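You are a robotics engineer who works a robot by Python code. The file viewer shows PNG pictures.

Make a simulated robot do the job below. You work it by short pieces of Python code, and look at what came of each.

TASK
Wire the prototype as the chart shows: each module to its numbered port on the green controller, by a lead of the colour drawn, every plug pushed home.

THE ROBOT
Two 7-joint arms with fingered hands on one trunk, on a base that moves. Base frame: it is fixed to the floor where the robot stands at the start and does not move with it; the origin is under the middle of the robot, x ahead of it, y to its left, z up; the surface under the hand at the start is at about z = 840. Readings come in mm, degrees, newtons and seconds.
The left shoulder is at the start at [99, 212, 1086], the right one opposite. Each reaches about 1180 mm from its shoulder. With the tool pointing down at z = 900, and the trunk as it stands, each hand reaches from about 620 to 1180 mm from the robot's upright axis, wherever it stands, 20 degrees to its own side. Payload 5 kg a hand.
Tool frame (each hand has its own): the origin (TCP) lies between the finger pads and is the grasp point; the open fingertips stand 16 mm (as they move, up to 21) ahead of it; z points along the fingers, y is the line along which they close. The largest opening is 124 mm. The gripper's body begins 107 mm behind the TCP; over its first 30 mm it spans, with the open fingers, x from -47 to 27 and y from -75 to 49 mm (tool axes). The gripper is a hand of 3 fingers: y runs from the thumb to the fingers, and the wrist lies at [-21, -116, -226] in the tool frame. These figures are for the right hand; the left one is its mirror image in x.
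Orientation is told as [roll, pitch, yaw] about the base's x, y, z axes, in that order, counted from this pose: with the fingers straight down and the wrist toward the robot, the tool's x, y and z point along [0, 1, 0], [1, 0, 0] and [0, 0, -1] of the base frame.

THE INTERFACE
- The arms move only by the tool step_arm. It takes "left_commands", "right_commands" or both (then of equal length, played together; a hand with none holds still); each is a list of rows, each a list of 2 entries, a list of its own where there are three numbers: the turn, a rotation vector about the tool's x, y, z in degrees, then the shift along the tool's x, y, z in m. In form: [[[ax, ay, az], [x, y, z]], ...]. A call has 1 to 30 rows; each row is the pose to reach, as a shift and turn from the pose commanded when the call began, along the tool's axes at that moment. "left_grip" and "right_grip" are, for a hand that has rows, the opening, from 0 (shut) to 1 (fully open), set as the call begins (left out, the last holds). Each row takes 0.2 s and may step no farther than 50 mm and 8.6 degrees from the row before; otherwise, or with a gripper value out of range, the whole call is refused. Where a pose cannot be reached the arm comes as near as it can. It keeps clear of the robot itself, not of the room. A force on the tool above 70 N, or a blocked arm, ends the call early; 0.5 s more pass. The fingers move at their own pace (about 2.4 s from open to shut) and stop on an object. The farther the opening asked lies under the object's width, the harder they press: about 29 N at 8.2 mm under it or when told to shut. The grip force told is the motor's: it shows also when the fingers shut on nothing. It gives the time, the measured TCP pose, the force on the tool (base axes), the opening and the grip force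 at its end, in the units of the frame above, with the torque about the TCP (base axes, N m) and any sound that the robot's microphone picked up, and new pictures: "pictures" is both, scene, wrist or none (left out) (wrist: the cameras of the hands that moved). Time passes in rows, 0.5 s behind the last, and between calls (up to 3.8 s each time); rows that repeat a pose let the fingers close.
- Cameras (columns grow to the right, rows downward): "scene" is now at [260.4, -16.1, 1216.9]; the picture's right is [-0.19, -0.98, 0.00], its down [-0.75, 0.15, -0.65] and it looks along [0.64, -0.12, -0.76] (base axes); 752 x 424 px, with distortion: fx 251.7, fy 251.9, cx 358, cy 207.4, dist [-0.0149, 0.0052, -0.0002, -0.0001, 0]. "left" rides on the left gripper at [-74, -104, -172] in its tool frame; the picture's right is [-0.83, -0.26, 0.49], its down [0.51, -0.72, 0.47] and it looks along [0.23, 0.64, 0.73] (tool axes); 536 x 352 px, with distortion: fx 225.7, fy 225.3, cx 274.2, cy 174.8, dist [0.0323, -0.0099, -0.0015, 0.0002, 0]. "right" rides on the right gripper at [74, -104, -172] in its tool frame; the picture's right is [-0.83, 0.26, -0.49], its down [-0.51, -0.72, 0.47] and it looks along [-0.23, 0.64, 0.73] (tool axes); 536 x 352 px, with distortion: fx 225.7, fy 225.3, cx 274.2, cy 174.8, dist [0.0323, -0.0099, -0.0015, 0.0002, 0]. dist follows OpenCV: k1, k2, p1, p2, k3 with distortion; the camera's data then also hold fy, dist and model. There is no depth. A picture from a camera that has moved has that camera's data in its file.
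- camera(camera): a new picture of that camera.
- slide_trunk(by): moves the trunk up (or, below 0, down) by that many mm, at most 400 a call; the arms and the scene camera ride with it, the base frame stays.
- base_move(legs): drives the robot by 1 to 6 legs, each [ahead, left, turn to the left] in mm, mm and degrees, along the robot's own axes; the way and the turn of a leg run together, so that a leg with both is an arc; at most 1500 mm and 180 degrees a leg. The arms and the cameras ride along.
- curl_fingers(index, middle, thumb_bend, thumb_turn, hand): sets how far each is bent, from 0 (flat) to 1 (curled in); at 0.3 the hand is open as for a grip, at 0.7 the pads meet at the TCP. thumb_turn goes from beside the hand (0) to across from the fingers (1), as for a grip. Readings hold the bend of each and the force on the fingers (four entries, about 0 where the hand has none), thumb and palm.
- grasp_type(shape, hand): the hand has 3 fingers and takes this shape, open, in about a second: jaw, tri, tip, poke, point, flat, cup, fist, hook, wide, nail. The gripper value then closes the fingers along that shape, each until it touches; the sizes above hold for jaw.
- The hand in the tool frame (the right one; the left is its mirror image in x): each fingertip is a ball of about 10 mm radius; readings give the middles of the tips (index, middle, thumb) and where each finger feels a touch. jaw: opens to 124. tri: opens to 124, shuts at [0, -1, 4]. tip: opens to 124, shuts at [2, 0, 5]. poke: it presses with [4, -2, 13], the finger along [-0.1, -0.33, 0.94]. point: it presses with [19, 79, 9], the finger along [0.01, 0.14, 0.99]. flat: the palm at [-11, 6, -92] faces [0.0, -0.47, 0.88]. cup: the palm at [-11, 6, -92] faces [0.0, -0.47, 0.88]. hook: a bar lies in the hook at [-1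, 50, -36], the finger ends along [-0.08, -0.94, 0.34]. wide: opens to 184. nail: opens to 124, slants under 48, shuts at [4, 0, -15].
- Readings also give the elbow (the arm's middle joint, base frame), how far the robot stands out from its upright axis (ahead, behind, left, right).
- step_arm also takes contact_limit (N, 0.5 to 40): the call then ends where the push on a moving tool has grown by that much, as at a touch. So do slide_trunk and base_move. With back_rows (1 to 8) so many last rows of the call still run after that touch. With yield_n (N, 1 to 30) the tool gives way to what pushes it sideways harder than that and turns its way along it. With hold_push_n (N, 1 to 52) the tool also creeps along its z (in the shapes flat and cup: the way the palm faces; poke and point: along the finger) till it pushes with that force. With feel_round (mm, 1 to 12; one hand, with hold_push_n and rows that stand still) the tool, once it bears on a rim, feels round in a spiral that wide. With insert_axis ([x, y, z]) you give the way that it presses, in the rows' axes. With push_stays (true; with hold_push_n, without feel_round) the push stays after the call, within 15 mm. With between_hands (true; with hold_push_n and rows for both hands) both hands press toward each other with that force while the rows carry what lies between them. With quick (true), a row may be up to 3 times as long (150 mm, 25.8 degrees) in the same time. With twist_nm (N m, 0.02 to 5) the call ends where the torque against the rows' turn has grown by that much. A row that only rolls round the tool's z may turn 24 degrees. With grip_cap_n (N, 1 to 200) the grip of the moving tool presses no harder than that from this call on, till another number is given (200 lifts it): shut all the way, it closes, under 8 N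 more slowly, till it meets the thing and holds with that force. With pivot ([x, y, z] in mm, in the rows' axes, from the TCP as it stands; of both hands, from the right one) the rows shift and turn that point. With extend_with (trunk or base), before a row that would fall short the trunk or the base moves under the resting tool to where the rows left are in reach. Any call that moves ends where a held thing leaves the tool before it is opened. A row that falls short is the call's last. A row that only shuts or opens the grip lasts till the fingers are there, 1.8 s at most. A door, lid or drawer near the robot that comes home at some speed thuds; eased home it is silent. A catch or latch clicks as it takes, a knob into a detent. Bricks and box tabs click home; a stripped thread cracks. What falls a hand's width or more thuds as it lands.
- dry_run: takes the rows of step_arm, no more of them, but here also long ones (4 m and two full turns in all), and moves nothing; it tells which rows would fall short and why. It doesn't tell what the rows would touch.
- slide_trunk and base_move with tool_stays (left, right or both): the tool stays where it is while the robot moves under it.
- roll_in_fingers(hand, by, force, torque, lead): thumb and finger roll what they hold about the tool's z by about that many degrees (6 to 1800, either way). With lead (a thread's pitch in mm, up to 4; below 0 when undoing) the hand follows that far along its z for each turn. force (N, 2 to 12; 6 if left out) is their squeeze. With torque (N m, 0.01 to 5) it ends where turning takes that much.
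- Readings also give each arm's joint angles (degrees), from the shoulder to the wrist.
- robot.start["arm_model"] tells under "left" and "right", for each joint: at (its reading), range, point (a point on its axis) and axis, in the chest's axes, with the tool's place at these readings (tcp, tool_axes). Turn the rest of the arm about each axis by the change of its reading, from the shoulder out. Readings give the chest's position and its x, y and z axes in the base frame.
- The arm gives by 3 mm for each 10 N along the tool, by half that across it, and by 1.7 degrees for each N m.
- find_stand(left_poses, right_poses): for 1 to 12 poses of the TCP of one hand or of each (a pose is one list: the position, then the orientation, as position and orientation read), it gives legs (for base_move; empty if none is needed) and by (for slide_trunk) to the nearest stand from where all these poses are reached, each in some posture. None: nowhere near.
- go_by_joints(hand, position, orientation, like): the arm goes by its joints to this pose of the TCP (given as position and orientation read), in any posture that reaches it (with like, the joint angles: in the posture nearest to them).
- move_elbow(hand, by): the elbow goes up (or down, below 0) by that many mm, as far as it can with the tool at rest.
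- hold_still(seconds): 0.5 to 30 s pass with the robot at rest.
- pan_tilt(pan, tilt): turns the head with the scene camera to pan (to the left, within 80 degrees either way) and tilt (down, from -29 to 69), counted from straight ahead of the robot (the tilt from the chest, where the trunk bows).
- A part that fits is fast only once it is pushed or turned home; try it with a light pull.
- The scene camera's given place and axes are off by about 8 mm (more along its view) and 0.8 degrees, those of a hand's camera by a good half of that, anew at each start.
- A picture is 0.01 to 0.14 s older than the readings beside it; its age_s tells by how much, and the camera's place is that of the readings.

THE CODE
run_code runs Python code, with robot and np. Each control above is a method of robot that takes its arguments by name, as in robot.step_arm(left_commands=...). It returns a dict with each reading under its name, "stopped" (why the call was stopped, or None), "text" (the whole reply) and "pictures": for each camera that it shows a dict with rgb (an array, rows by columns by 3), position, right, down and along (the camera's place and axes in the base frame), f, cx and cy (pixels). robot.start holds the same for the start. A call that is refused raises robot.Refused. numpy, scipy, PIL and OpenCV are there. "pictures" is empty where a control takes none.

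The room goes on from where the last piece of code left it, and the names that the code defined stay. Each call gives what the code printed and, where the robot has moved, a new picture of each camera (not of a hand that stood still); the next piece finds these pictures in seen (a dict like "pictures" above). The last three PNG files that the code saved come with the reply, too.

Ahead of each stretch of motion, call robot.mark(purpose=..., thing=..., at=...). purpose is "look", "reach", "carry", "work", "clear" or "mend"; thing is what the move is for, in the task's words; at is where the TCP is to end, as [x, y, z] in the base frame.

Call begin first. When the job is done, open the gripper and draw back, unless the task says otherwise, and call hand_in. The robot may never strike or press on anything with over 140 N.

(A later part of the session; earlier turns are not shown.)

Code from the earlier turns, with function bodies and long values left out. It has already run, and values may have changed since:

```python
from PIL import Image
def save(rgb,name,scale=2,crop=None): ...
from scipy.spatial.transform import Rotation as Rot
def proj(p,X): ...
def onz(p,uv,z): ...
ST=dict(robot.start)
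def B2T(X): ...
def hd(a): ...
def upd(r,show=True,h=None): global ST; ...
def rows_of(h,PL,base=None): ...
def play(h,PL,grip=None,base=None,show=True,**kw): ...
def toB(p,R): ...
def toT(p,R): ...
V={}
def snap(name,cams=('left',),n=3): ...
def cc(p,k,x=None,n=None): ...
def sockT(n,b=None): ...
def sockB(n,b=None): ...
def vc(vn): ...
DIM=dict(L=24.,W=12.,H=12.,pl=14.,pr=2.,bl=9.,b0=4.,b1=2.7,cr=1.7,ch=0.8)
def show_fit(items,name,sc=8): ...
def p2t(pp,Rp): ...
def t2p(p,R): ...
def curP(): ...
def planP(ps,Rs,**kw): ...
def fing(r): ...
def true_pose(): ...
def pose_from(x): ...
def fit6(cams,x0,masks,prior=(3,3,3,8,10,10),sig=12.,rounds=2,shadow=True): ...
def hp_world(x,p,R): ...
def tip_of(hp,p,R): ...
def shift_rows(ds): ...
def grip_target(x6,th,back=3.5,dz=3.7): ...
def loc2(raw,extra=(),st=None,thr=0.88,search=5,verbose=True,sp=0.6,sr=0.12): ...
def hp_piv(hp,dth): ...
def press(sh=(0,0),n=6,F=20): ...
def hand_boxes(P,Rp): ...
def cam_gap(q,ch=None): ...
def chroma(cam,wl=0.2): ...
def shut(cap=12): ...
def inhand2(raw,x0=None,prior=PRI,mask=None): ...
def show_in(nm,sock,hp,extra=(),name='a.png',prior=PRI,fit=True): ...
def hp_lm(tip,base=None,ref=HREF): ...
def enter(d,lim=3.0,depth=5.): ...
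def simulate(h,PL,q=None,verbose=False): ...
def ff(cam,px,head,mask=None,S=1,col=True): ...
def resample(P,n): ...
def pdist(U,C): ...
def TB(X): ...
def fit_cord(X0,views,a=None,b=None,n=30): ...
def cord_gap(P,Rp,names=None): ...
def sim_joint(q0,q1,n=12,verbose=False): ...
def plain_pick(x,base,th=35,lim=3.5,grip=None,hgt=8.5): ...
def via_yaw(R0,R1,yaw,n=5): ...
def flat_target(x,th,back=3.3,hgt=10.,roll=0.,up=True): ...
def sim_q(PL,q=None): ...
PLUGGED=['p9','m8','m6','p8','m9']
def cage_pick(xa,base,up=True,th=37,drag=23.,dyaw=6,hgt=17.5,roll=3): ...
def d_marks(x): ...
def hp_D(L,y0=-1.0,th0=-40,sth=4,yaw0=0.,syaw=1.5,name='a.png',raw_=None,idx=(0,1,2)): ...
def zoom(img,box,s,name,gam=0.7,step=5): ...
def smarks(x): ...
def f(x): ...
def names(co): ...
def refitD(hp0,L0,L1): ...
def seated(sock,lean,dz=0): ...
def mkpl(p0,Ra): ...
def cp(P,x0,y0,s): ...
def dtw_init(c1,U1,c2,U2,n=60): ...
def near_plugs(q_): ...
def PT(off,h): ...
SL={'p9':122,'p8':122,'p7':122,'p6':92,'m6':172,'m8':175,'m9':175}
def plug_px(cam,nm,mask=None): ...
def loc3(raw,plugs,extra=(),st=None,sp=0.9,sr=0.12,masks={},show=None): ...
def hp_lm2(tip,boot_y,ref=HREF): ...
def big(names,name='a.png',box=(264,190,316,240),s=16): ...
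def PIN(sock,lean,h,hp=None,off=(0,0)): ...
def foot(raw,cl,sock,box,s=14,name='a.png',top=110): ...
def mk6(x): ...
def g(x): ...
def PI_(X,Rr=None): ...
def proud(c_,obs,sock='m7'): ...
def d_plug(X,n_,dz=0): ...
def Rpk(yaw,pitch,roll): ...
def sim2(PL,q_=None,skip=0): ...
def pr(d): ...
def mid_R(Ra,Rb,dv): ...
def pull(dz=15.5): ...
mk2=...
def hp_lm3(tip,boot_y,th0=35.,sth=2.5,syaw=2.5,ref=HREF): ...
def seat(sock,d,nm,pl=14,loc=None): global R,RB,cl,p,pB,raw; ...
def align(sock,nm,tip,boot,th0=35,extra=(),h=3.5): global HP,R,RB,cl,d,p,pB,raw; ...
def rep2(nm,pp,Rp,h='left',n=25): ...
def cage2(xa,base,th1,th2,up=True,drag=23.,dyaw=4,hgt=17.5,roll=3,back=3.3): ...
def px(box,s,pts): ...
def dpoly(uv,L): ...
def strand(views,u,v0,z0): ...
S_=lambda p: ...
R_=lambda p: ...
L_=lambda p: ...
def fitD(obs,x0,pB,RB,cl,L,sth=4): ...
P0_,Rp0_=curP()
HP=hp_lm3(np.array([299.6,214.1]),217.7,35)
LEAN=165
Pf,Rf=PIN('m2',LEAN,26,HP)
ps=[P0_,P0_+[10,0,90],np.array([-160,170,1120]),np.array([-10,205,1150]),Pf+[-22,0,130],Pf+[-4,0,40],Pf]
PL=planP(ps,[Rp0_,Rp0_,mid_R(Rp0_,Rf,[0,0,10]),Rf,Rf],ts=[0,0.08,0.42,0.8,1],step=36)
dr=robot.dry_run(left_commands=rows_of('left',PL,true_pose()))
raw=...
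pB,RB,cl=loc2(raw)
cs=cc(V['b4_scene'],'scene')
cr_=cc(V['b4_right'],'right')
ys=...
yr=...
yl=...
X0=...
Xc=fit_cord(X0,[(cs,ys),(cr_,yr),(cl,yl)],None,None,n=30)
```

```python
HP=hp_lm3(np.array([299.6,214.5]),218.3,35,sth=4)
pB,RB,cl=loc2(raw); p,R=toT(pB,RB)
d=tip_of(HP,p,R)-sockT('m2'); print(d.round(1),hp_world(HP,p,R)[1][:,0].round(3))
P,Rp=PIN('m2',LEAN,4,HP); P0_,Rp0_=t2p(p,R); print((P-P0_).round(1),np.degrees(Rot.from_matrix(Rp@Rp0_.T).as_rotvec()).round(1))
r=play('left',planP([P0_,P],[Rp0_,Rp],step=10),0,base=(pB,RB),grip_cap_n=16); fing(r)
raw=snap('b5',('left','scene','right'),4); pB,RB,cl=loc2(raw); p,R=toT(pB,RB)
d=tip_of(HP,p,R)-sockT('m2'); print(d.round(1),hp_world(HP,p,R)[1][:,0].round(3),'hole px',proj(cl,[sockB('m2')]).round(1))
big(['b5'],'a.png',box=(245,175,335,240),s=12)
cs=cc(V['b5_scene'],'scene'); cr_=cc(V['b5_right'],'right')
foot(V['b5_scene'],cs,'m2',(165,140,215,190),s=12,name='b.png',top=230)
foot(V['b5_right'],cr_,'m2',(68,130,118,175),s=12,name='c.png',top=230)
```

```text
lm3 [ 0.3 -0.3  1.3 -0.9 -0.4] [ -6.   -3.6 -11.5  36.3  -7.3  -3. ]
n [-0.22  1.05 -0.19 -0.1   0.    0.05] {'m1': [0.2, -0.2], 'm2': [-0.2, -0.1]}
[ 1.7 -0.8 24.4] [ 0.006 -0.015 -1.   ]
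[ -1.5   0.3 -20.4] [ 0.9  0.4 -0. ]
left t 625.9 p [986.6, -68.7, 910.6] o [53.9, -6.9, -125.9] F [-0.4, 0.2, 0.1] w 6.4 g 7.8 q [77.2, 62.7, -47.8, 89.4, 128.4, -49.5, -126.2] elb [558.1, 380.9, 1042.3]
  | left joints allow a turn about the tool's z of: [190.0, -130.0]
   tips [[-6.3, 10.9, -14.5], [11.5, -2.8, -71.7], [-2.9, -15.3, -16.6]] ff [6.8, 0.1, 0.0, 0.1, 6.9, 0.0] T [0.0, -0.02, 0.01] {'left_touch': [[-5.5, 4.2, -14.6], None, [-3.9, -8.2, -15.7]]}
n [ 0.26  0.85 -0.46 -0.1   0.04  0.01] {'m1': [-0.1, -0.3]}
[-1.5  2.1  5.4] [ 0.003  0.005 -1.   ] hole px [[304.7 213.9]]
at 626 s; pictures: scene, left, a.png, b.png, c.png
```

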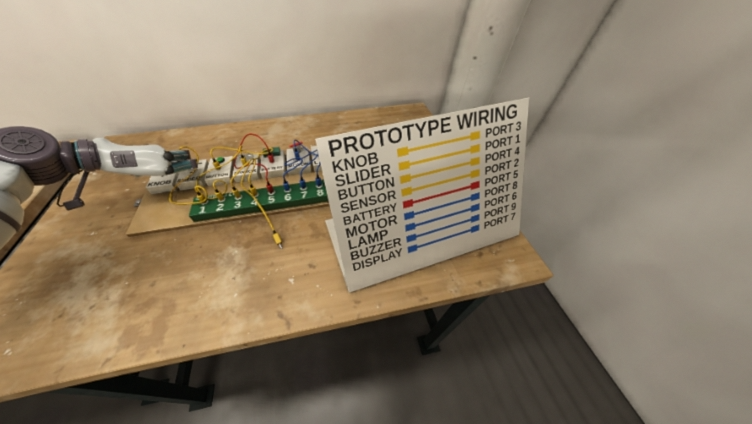

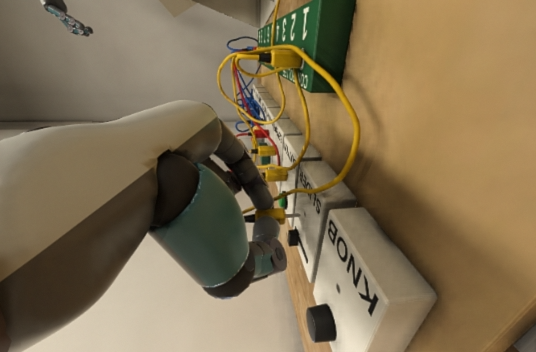

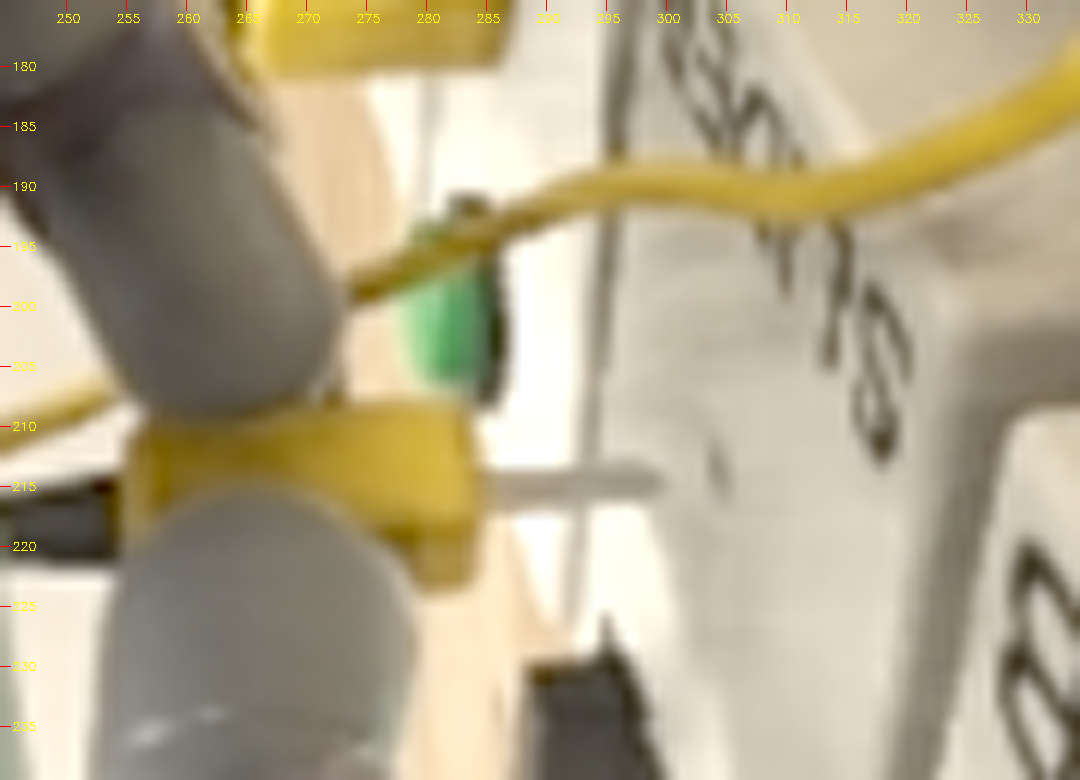

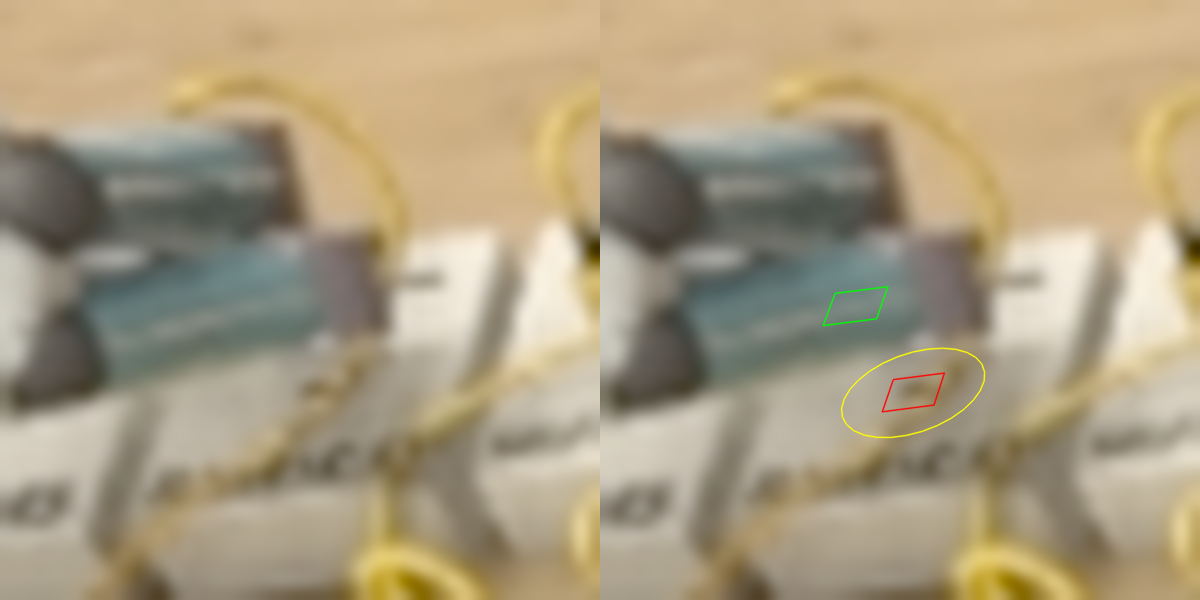

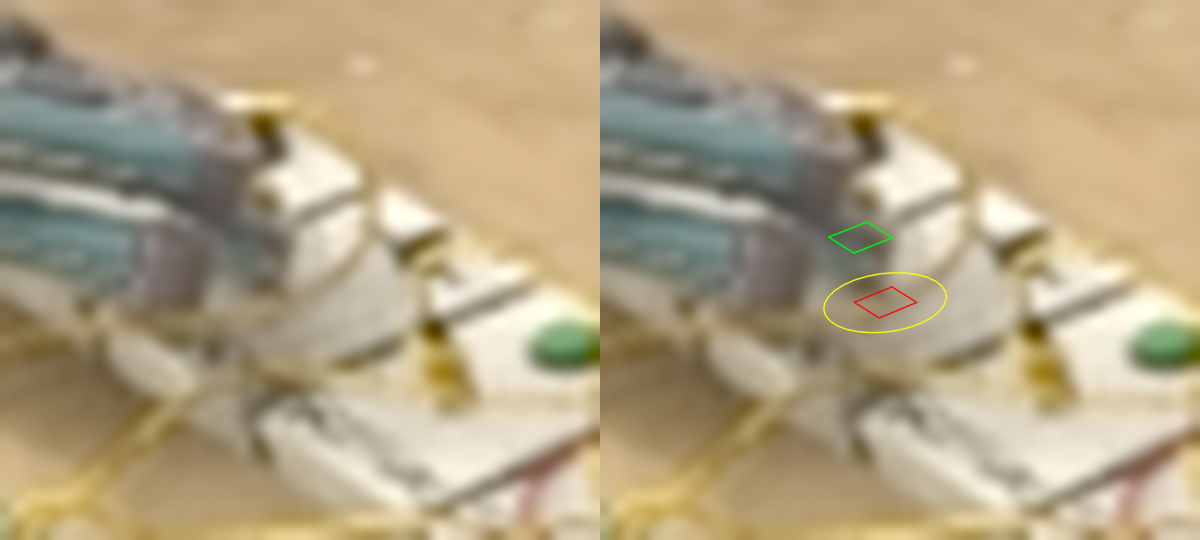

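```python
HP=hp_lm3(np.array([299.8,214.7]),218.0,35,sth=4)
pB,RB,cl=loc2(raw,extra=[('m2',np.array([304.3,213.7]))]); p,R=toT(pB,RB)
d=tip_of(HP,p,R)-sockT('m2'); print(d.round(1))
d[:2]=0.75*d[:2]+0.25*np.array([0,1.2]); print(d)
robot.mark(purpose='work',thing='yellow plug into SLIDER',at=[float(v) for v in np.array(ST['left_position'])+[0,0,-20]])
ok=seat('m2',d,'b6'); print(ok)
```

```text
lm3 [ 0.5 -0.3  1.8 -0.8 -0.7] [ -6.2  -3.5 -11.3  36.8  -7.6  -3. ]
n [ 0.34  0.92 -0.33 -0.1   0.07  0.02] {'m2': [-0.2, -0.1], 'm1': [0.1, -0.2]}
[-1.2  2.1  5. ]
[-0.86521226  1.86429628  5.04487246]
left t 627.0 p [986.3, -72.1, 899.8] o [53.9, -6.9, -125.9] F [-0.3, 0.1, 2.5] w 6.8 g 11.2 q [76.6, 62.2, -47.6, 89.0, 128.2, -49.3, -126.7] elb [552.0, 373.9, 1036.9]
  | left joints allow a turn about the tool's z of: [190.0, -130.0]
   tips [[-6.3, 10.9, -14.5], [11.5, -2.8, -71.7], [-2.9, -15.3, -16.6]] ff [6.9, 0.0, 0.0, 0.0, 7.5, 0.0] T [0.04, -0.01, 0.05] {'left_touch': [[-4.7, 4.2, -13.7], None, [-4.9, -8.6, -14.8]]}
depth 5.8
left t 629.0 p [983.5, -70.2, 886.1] o [53.9, -7.0, -125.8] F [-2.4, 4.6, 20.2] w 5.0 g 28.9 q [74.7, 61.7, -46.8, 88.3, 128.4, -49.1, -128.4] elb [552.1, 375.3, 1030.3]
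  | left joints allow a turn about the tool's z of: [190.0, -130.0] | heard: snap
   tips [[-6.2, 11.2, -14.3], [11.5, -3.1, -70.4], [1.0, -14.7, -17.7]] ff [29.1, 0.0, 0.0, 0.0, 32.1, 0.0] T [0.07, 0.18, 0.03] {'left_touch': [[-2.2, 3.4, -8.0], None, [1.5, -7.2, -9.0]]}
left t 629.8 p [985.2, -70.6, 886.4] o [53.6, -7.0, -125.8] F [-3.1, 5.6, -2.8] w 4.1 g 29.1 q [74.9, 61.8, -46.6, 88.7, 127.9, -49.4, -127.5] elb [553.6, 375.2, 1028.2]
  | left joints allow a turn about the tool's z of: [190.0, -130.0]
   tips [[-8.5, 11.1, -13.5], [11.5, -3.1, -70.4], [-0.3, -14.3, -17.2]] ff [25.8, 0.1, 0.0, 0.0, 28.6, 0.0] T [-0.03, 0.01, -0.01] {'left_touch': [[-3.3, 3.8, -8.5], None, [-0.1, -7.7, -11.3]]}
True
at 630 s; pictures: scene, left, a.png
```

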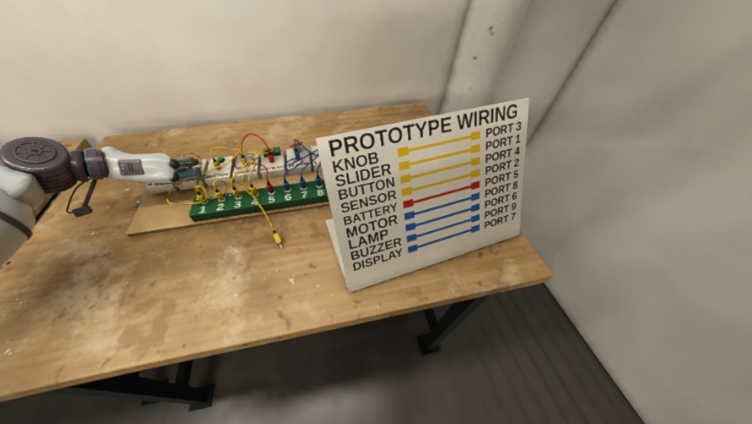

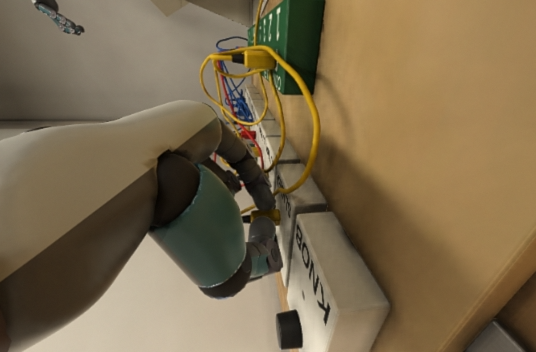

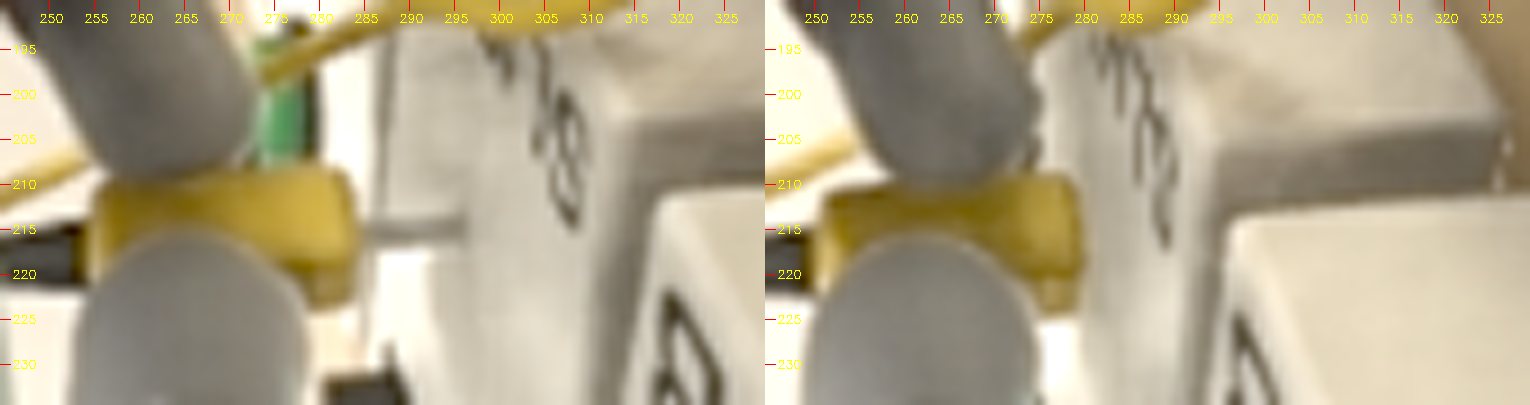

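```python
r=robot.step_arm(left_commands=shift_rows([[-0.6,0.6,3.0]])); upd(r,True,'left')
PLUGGED.append('m2'); SL['m2']=LEAN
snap('b7',('scene',),6); cs=cc(V['b7_scene'],'scene')
xf=ff(cs,(276.5,238.5),200); print(xf)
its=[]
for pit,z in ((0,846.5),(-13,849.2),(-22,851.5)):
    c=B2T(onz(cs,np.array([276.8,238.6]),z)[0])
    x6=fit6([chroma(cs)],[c[0],c[1],z,xf[2],pit,0],[None],prior=(5,5,0.7,8,4,15)); print(x6.round(1)); its.append((cs,*pose_from(x6),DIM))
show_fit(its,'a.png')
save(V['b7_scene']['rgb'],'b.png',7,(170,130,320,270))
```

```text
left t 630.5 p [983.8, -69.3, 888.6] o [53.6, -7.1, -126.0] F [-1.3, 4.0, -7.0] w 3.7 g 29.1 q [74.8, 61.9, -46.5, 88.7, 127.9, -49.4, -127.5] elb [553.6, 375.2, 1028.2]
  | left joints allow a turn about the tool's z of: [190.0, -130.0]
[-121.39671847   -7.1515121   197.11509098]
[-121.1   -6.9  846.5  197.7   -2.2    9.5]
[-123.4   -7.8  849.2  197.4  -11.3    2.9]
[-124.8   -8.1  851.4  197.3  -21.1    2.2]
at 630 s; pictures: scene, a.png, b.png
```

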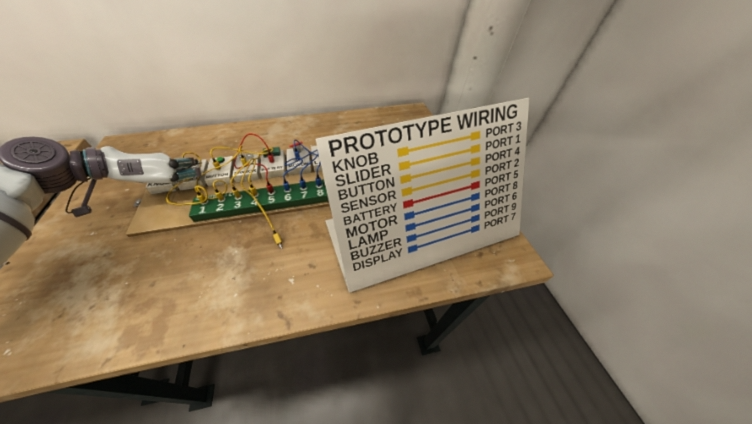

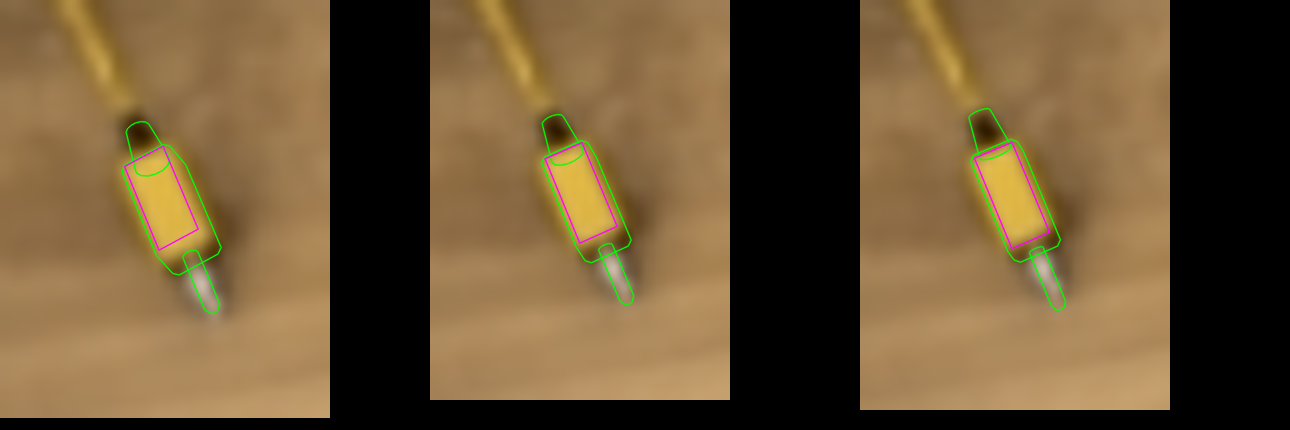

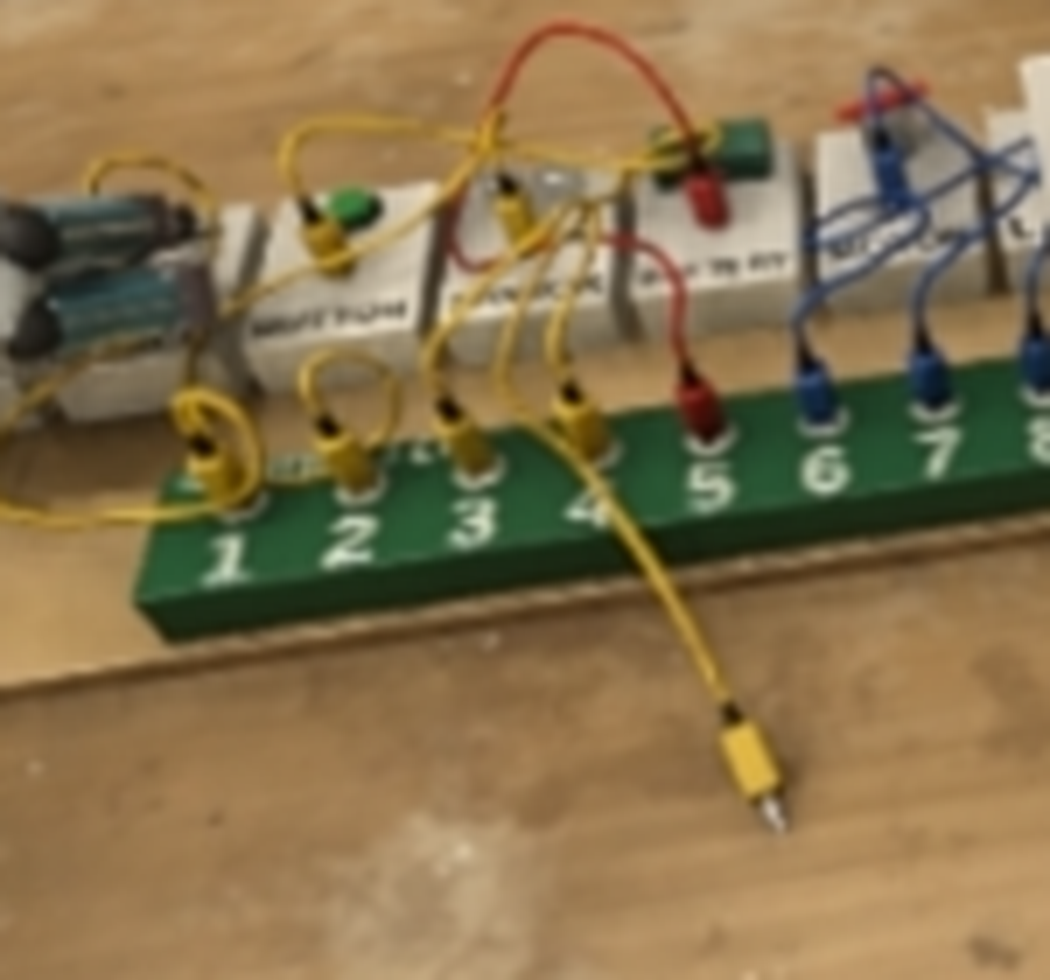

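```python
xg=np.array([-123.6,-7.8,849.3,200.5,-13,0])
P0_,Rp0_=curP(); P1=P0_-22*Rp0_[:,2]+[0,0,8]; P2=P0_-45*Rp0_[:,2]+[0,0,35]
for th in (23,30):
  P,Rp=grip_target(xg,th,back=3.8,dz=2.5); Ph=P-30*Rp[:,2]
  for dv in ([0,0,0],[0,0,15]):
    PL=planP([P0_,P1,P2],[Rp0_,Rp0_],step=16,e1=False)+planP([P2,P2+[-35,5,70],np.array([-70,130,1060]),Ph+[0,10,130],Ph],[Rp0_,mid_R(Rp0_,Rp,dv),Rp,Rp],ts=[0,0.45,0.88,1],step=38,astep=8.2,e0=False)
    d_=sim2(PL,skip=4); print(th,dv,end=' '); pr(d_)
  d2=sim2(planP([Ph,P],[Rp,Rp],step=10),d_['q']); print('   ',end=''); pr(d2); print(near_plugs(d2['q']))
print([t2p(*toT(*x))[0].round().tolist() for x in PL])
```

```text
23 [0, 0, 0] {'n': 19, 'q': [91.0, 58.0, -69.0, 113.0, 105.0, -59.0, -14.0], 'ez': 1058, 'err': 0.0, 'mm': 27, 'jump': 13, 'cam': 99, 'table': 82, 'boxes': 28, 'feat': 74, 'plugs': 39}
23 [0, 0, 15] {'n': 20, 'q': [89.0, 57.0, -67.0, 113.0, 104.0, -60.0, -14.0], 'ez': 1052, 'err': 0.0, 'mm': 23, 'jump': 14, 'cam': 99, 'table': 82, 'boxes': 28, 'feat': 74, 'plugs': 39}
   {'n': 5, 'q': [87.0, 57.0, -68.0, 113.0, 102.0, -58.0, -14.0], 'ez': 1042, 'err': 0.0, 'mm': 30, 'jump': 0, 'cam': 99, 'table': 54, 'boxes': 27, 'plugs': 36}
[]
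30 [0, 0, 0] {'n': 20, 'q': [91.0, 56.0, -69.0, 109.0, 112.0, -62.0, -16.0], 'ez': 1053, 'err': 0.0, 'mm': 30, 'jump': 12, 'cam': 99, 'table': 77, 'boxes': 20, 'feat': 74, 'plugs': 24}
30 [0, 0, 15] {'n': 20, 'q': [89.0, 56.0, -68.0, 109.0, 111.0, -63.0, -15.0], 'ez': 1046, 'err': 0.0, 'mm': 25, 'jump': 13, 'cam': 99, 'table': 77, 'boxes': 20, 'feat': 74, 'plugs': 24}
   {'n': 5, 'q': [87.0, 56.0, -69.0, 110.0, 109.0, -60.0, -16.0], 'ez': 1037, 'err': 0.0, 'mm': 34, 'jump': 0, 'cam': 99, 'table': 51, 'boxes': 21, 'plugs': 23}
[]
[[109.0, 217.0, 901.0], [101.0, 220.0, 914.0], [93.0, 223.0, 928.0], [86.0, 226.0, 942.0], [80.0, 228.0, 956.0], [64.0, 228.0, 983.0], [46.0, 222.0, 1006.0], [27.0, 212.0, 1023.0], [5.0, 197.0, 1036.0], [-18.0, 176.0, 1045.0], [-40.0, 154.0, 1049.0], [-59.0, 129.0, 1049.0], [-75.0, 101.0, 1045.0], [-87.0, 72.0, 1035.0], [-94.0, 45.0, 1017.0], [-100.0, 24.0, 988.0], [-103.0, 11.0, 953.0], [-104.0, 4.0, 917.0], [-105.0, 0.0, 891.0], [-105.0, -1.0, 878.0]]
at 630 s; pictures: none, as the robot has not moved
```

```python
robot.mark(purpose='clear',thing='yellow plug in SLIDER',at=[float(v) for v in toB(*p2t(P2,Rp0_))[0]])
r=robot.step_arm(left_commands=shift_rows([[0,0,-2]]),left_grip=23/124); upd(r,True,'left')
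P0_,Rp0_=curP(); P1=P0_-22*Rp0_[:,2]+[0,0,8]; P2=P0_-45*Rp0_[:,2]+[0,0,35]
P,Rp=grip_target(xg,23,back=3.8,dz=2.5); Ph=P-30*Rp[:,2]
PL=planP([P0_,P1,P2],[Rp0_,Rp0_],step=16,e1=False)+planP([P2,P2+[-35,5,70],np.array([-80,130,1060]),Ph+[-15,8,130],Ph],[Rp0_,mid_R(Rp0_,Rp,[0,0,-5]),Rp,Rp],ts=[0,0.45,0.88,1],step=36,astep=7.5,e0=False)
pr(sim2(PL,skip=4))
dr=robot.dry_run(left_commands=rows_of('left',PL,true_pose())); print(dr['text'][:200])
if dr['text'].startswith('every row'):
    robot.mark(purpose='reach',thing="free end of port 3's yellow lead",at=[float(v) for v in PL[-1][0]])
    r=play('left',PL,base=true_pose())
    raw=snap('c1',('left','scene','right'),4); pB,RB,cl=loc2(raw)
    save(raw['rgb'],'a.png',6,(220,150,370,280))
    save(V['c1_scene']['rgb'],'b.png',5,(120,100,320,280))
    save(V['c1_right']['rgb'],'c.png',6,(0,120,170,270))
```

```text
left t 631.2 p [985.6, -70.5, 890.4] o [53.7, -7.0, -125.9] F [-0.3, 0.0, 0.4] w 19.9 g 0.1 q [74.9, 61.8, -46.4, 88.7, 127.9, -49.4, -127.5] elb [552.5, 375.5, 1030.1]
  | left joints allow a turn about the tool's z of: [190.0, -130.0]
{'n': 20, 'q': [91.0, 58.0, -69.0, 113.0, 105.0, -59.0, -14.0], 'ez': 1060, 'err': 0.0, 'mm': 26, 'jump': 11, 'cam': 91, 'chart': 117, 'table': 82, 'boxes': 28, 'feat': 75, 'plugs': 39}
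every row is in reach
left fingertips at the last pose, as now bent (base frame): [[698.0, -224.0, 878.0], [726.0, -192.0, 911.0], [694.0, -177.0, 879.0]]
left t 635.8 p [695.4, -201.6, 861.3] o [-23.3, -1.4, -83.5] F [-0.2, 0.7, 0.1] w 25.0 g 0.1 q [90.4, 57.4, -68.9, 112.2, 105.3, -59.3, -14.6] elb [602.2, 332.6, 1054.5]
  | left joints allow a turn about the tool's z of: [160.0, -170.0]
no sockets
at 636 s; pictures: scene, left, a.png, b.png, c.png
```

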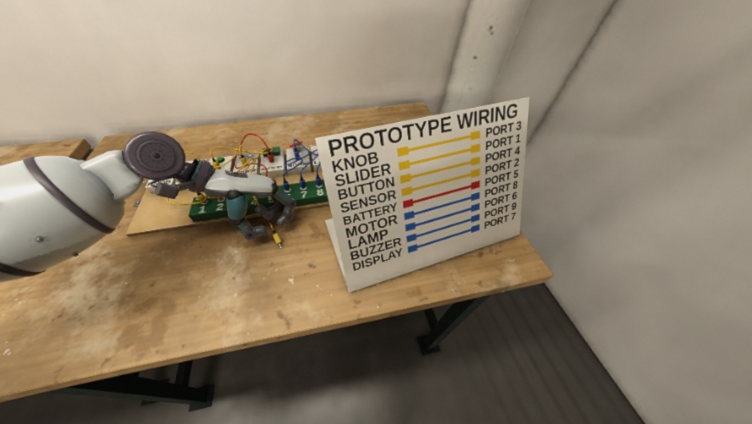

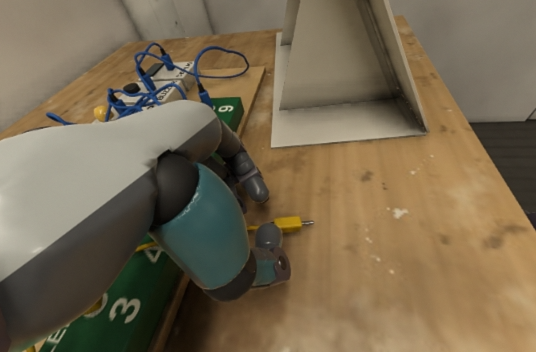

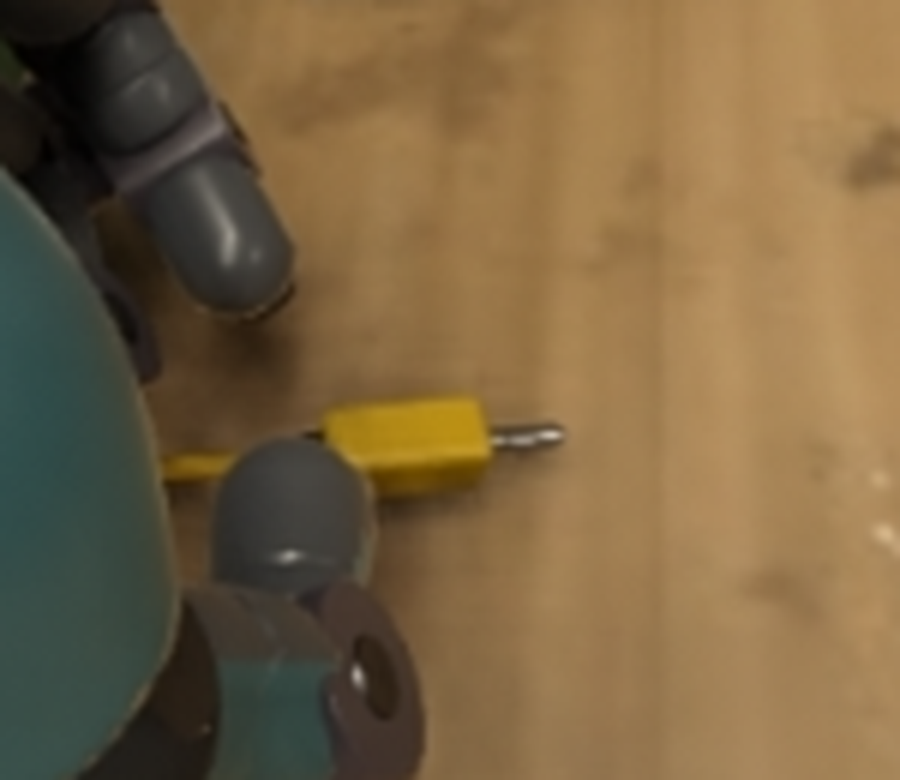

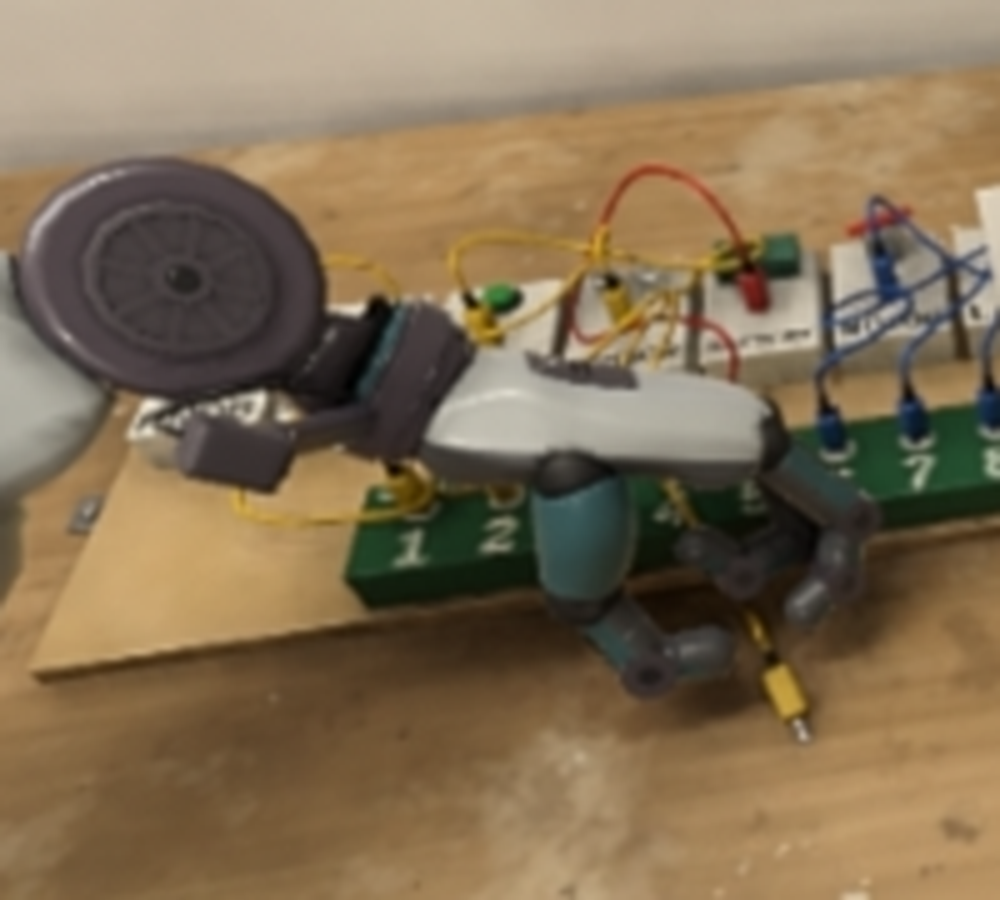

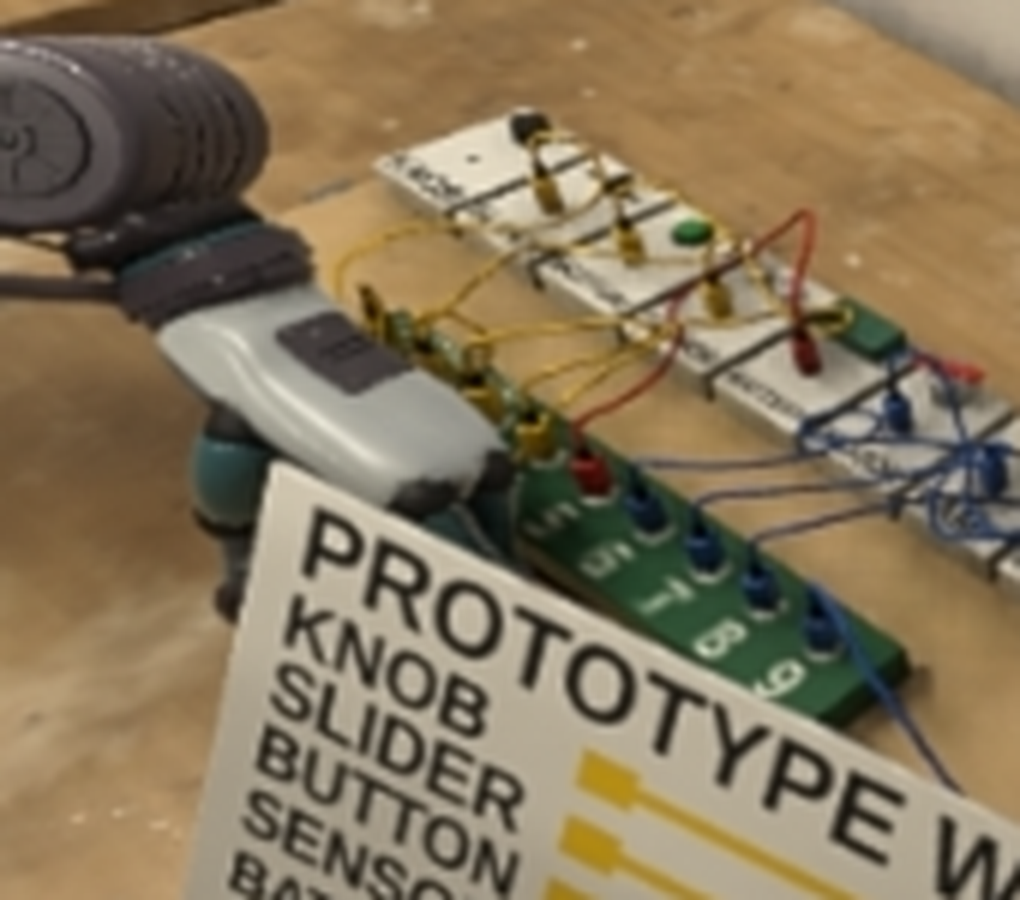

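```python
cs=cc(V['c1_scene'],'scene')
its=[]
for pit,z in ((-3,847),(-13,849.2),(-20,851)):
    c=B2T(onz(cl,np.array([287.8,224.3]),z)[0])
    x6=fit6([chroma(cl),chroma(cs)],[c[0],c[1],z,198,pit,0],[mk2,None],prior=(3,3,1.5,8,6,12)); print(x6.round(1)); its.append((cl,*pose_from(x6),DIM))
    c_,M_=pose_from(x6); print('  tip',B2T(c_+27.4*M_[:,0]).round(1))
its.append((cs,*pose_from(x6),DIM))
show_fit(its,'a.png'); print(t2p(*toT(pB,RB))[0],curP()[0])
```

```text
[-124.    -8.8  850.7  196.3  -11.3    0.9]
  tip [-149.8  -16.3  845.3]
[-124.    -8.6  851.2  197.2  -13.3    1.2]
  tip [-149.5  -16.4  844.9]
[-124.1   -8.4  851.6  197.7  -15.1    2. ]
  tip [-149.3  -16.5  844.5]
[-107.06782134   -2.19877661  877.80162175] [-107.06782134   -2.19877661  877.80162175]
at 636 s; pictures: a.png
```

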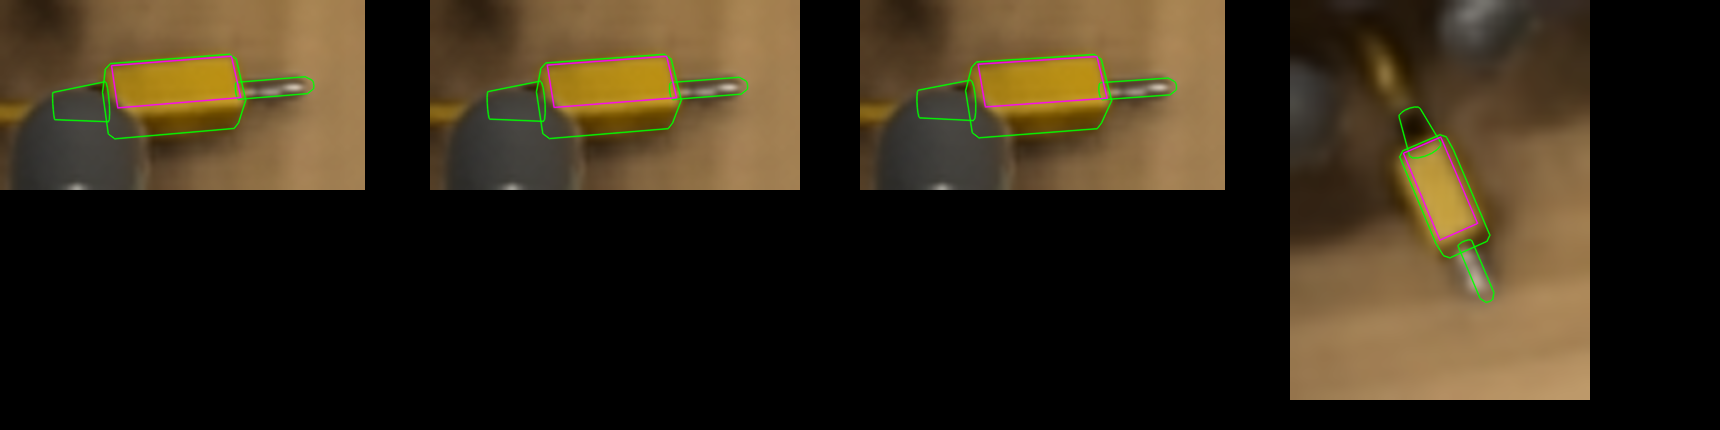

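```python
P0_,Rp0_=t2p(*toT(pB,RB))
P,Rp=flat_target([-125.3,-9.4,200],31,back=2.6,hgt=10.8)
PL=planP([P0_,P+[0,0,9]-3*Rp[:,2],P],[Rp0_,Rp,Rp],ts=[0,0.6,1],step=10); pr(sim2(PL))
r=play('left',PL,26/124,base=(pB,RB),contact_limit=3.5); fing(r)
raw=snap('c2',('left','scene'),4); big(['c2'],'a.png',box=(240,185,315,245),s=11)
pB,RB,cl=loc2(raw)
save(V['c2_scene']['rgb'],'b.png',10,(230,195,320,270))
```

```text
{'n': 5, 'q': [88.0, 56.0, -69.0, 109.0, 111.0, -61.0, -17.0], 'ez': 1039, 'err': 0.0, 'mm': 32, 'jump': 2, 'cam': 99, 'table': 50, 'boxes': 23, 'plugs': 27}
left t 637.5 p [676.5, -202.3, 838.9] o [-30.7, -0.4, -83.9] F [0.2, 0.4, -0.5] w 26.0 g 0.1 q [87.4, 55.9, -69.0, 109.3, 110.2, -60.9, -16.1] elb [600.4, 325.0, 1039.4]
  | left joints allow a turn about the tool's z of: [160.0, -180.0]
   tips [[-4.6, 23.8, -13.9], [12.4, -4.3, -56.9], [-3.3, -23.9, -15.8]] ff [0.0, 0.0, 0.1, 0.0, 0.0, 0.1] T [-0.03, -0.03, -0.01] {}
no sockets
at 638 s; pictures: scene, left, a.png, b.png
```

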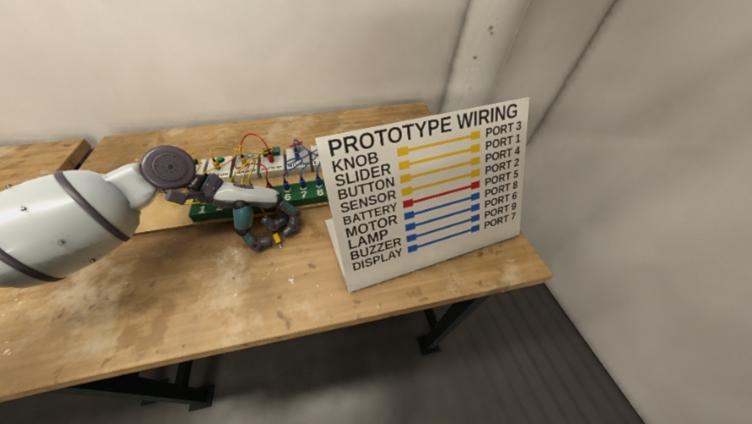

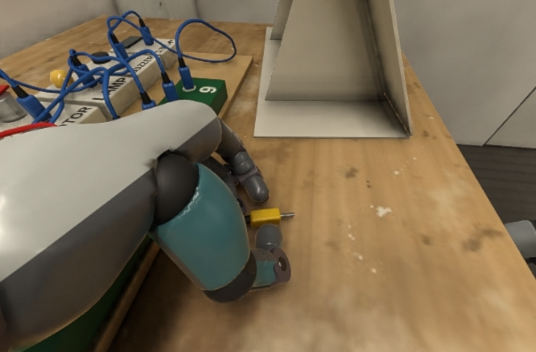

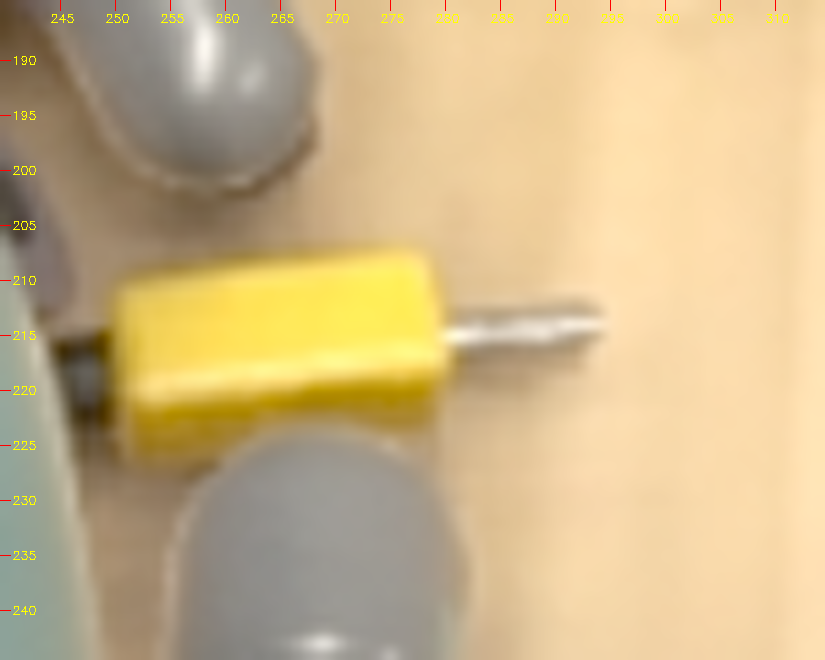

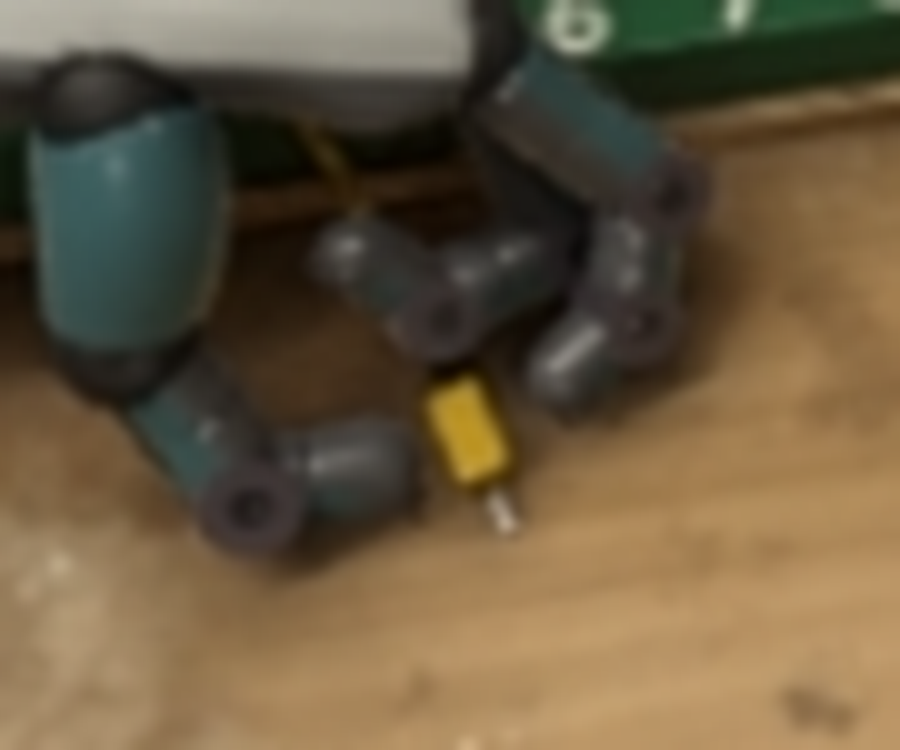

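```python
r=robot.step_arm(left_commands=shift_rows([-3.6*hd(200)+[0,0,0.3]])); upd(r,True,'left')
raw=snap('c3',('left','scene'),4); big(['c3'],'a.png',box=(240,185,315,245),s=11)
pB,RB,cl=loc2(raw); cs=cc(V['c3_scene'],'scene')
for pit,z in ((-2,848),(-12,850.5)):
    c=B2T(onz(cl,np.array([269,216.]),z)[0])
    x6=fit6([chroma(cl),chroma(cs)],[c[0],c[1],z,197,pit,0],[mk2,None],prior=(3,3,1.5,8,6,12)); c_,M_=toT(*pose_from(x6)); print(x6.round(1),((c_-curP()[0])@M_).round(1))
```

```text
left t 638.1 p [679.8, -203.5, 838.3] o [-30.7, -0.4, -83.9] F [-0.8, 0.1, -0.8] w 26.0 g 0.0 q [87.4, 55.8, -68.9, 108.8, 110.4, -61.1, -16.4] elb [603.7, 328.3, 1036.3]
  | left joints allow a turn about the tool's z of: [160.0, -180.0]
no sockets
[-119.8   -8.8  849.9  198.9   -4.3    2.6] [ 1.7  0.4 -4.3]
[-119.9   -8.5  850.3  199.3   -5.1    1.9] [ 1.7  0.2 -3.9]
at 638 s; pictures: scene, left, a.png
```

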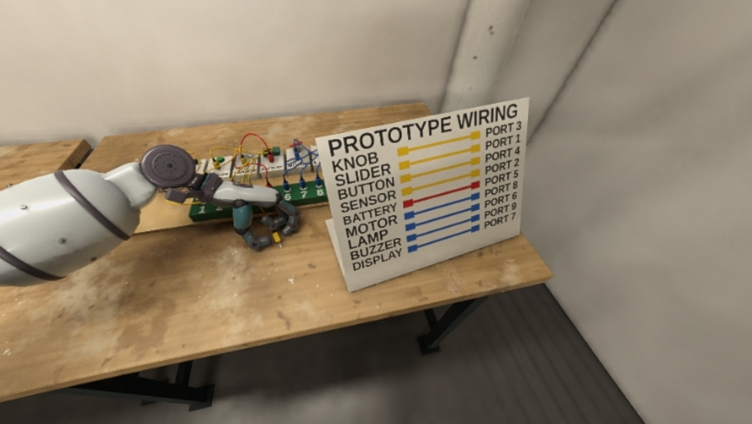

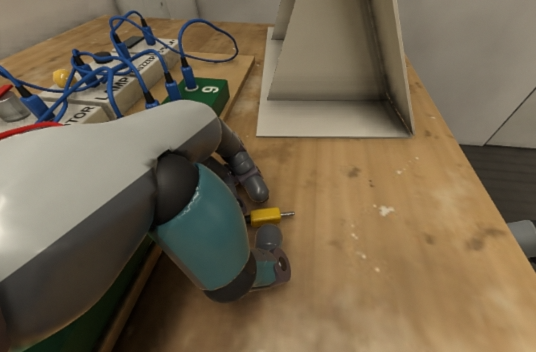

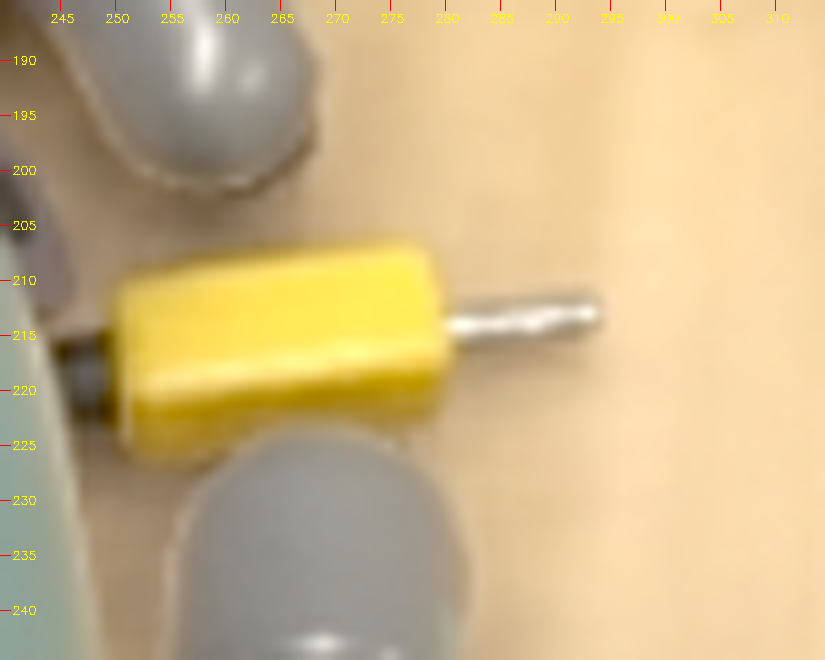

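```python
b_=-hd(200)
r=robot.step_arm(left_commands=shift_rows([[0,0,10],5.0*b_+[0,0,11],5.0*b_+[0,0,5],4.6*b_+[0,0,0]])); upd(r,True,'left'); fing(r)
raw=snap('c4',('left','scene'),4); big(['c4'],'a.png',box=(240,185,315,245),s=11)
pB,RB,cl=loc2(raw); cs=cc(V['c4_scene'],'scene')
for pit,z in ((-2,848),(-12,850.5)):
    c=B2T(onz(cl,np.array([268,216.]),z)[0])
    x6=fit6([chroma(cl),chroma(cs)],[c[0],c[1],z,197,pit,0],[mk2,None],prior=(3,3,1.5,8,6,12)); c_,M_=toT(*pose_from(x6)); print(x6.round(1),((c_-curP()[0])@M_).round(1))
```

```text
left t 639.3 p [683.6, -202.1, 837.2] o [-30.8, -0.4, -83.9] F [0.4, 0.4, 0.6] w 26.0 g 0.0 q [87.9, 55.7, -69.4, 108.1, 110.9, -61.2, -17.0] elb [605.0, 325.0, 1040.2]
  | left joints allow a turn about the tool's z of: [160.0, -210.0]
   tips [[-4.6, 23.8, -13.9], [12.4, -4.3, -56.9], [-3.3, -23.9, -15.8]] ff [0.0, 0.0, 0.1, 0.1, 0.0, 0.0] T [0.01, 0.05, 0.01] {}
no sockets
[-120.2   -7.6  850.   198.8   -3.4    3.9] [ 5.2  0.1 -3.8]
[-120.2   -7.3  850.4  198.8   -2.9    2.6] [ 5.1 -0.1 -3.4]
at 639 s; pictures: scene, left, a.png
```

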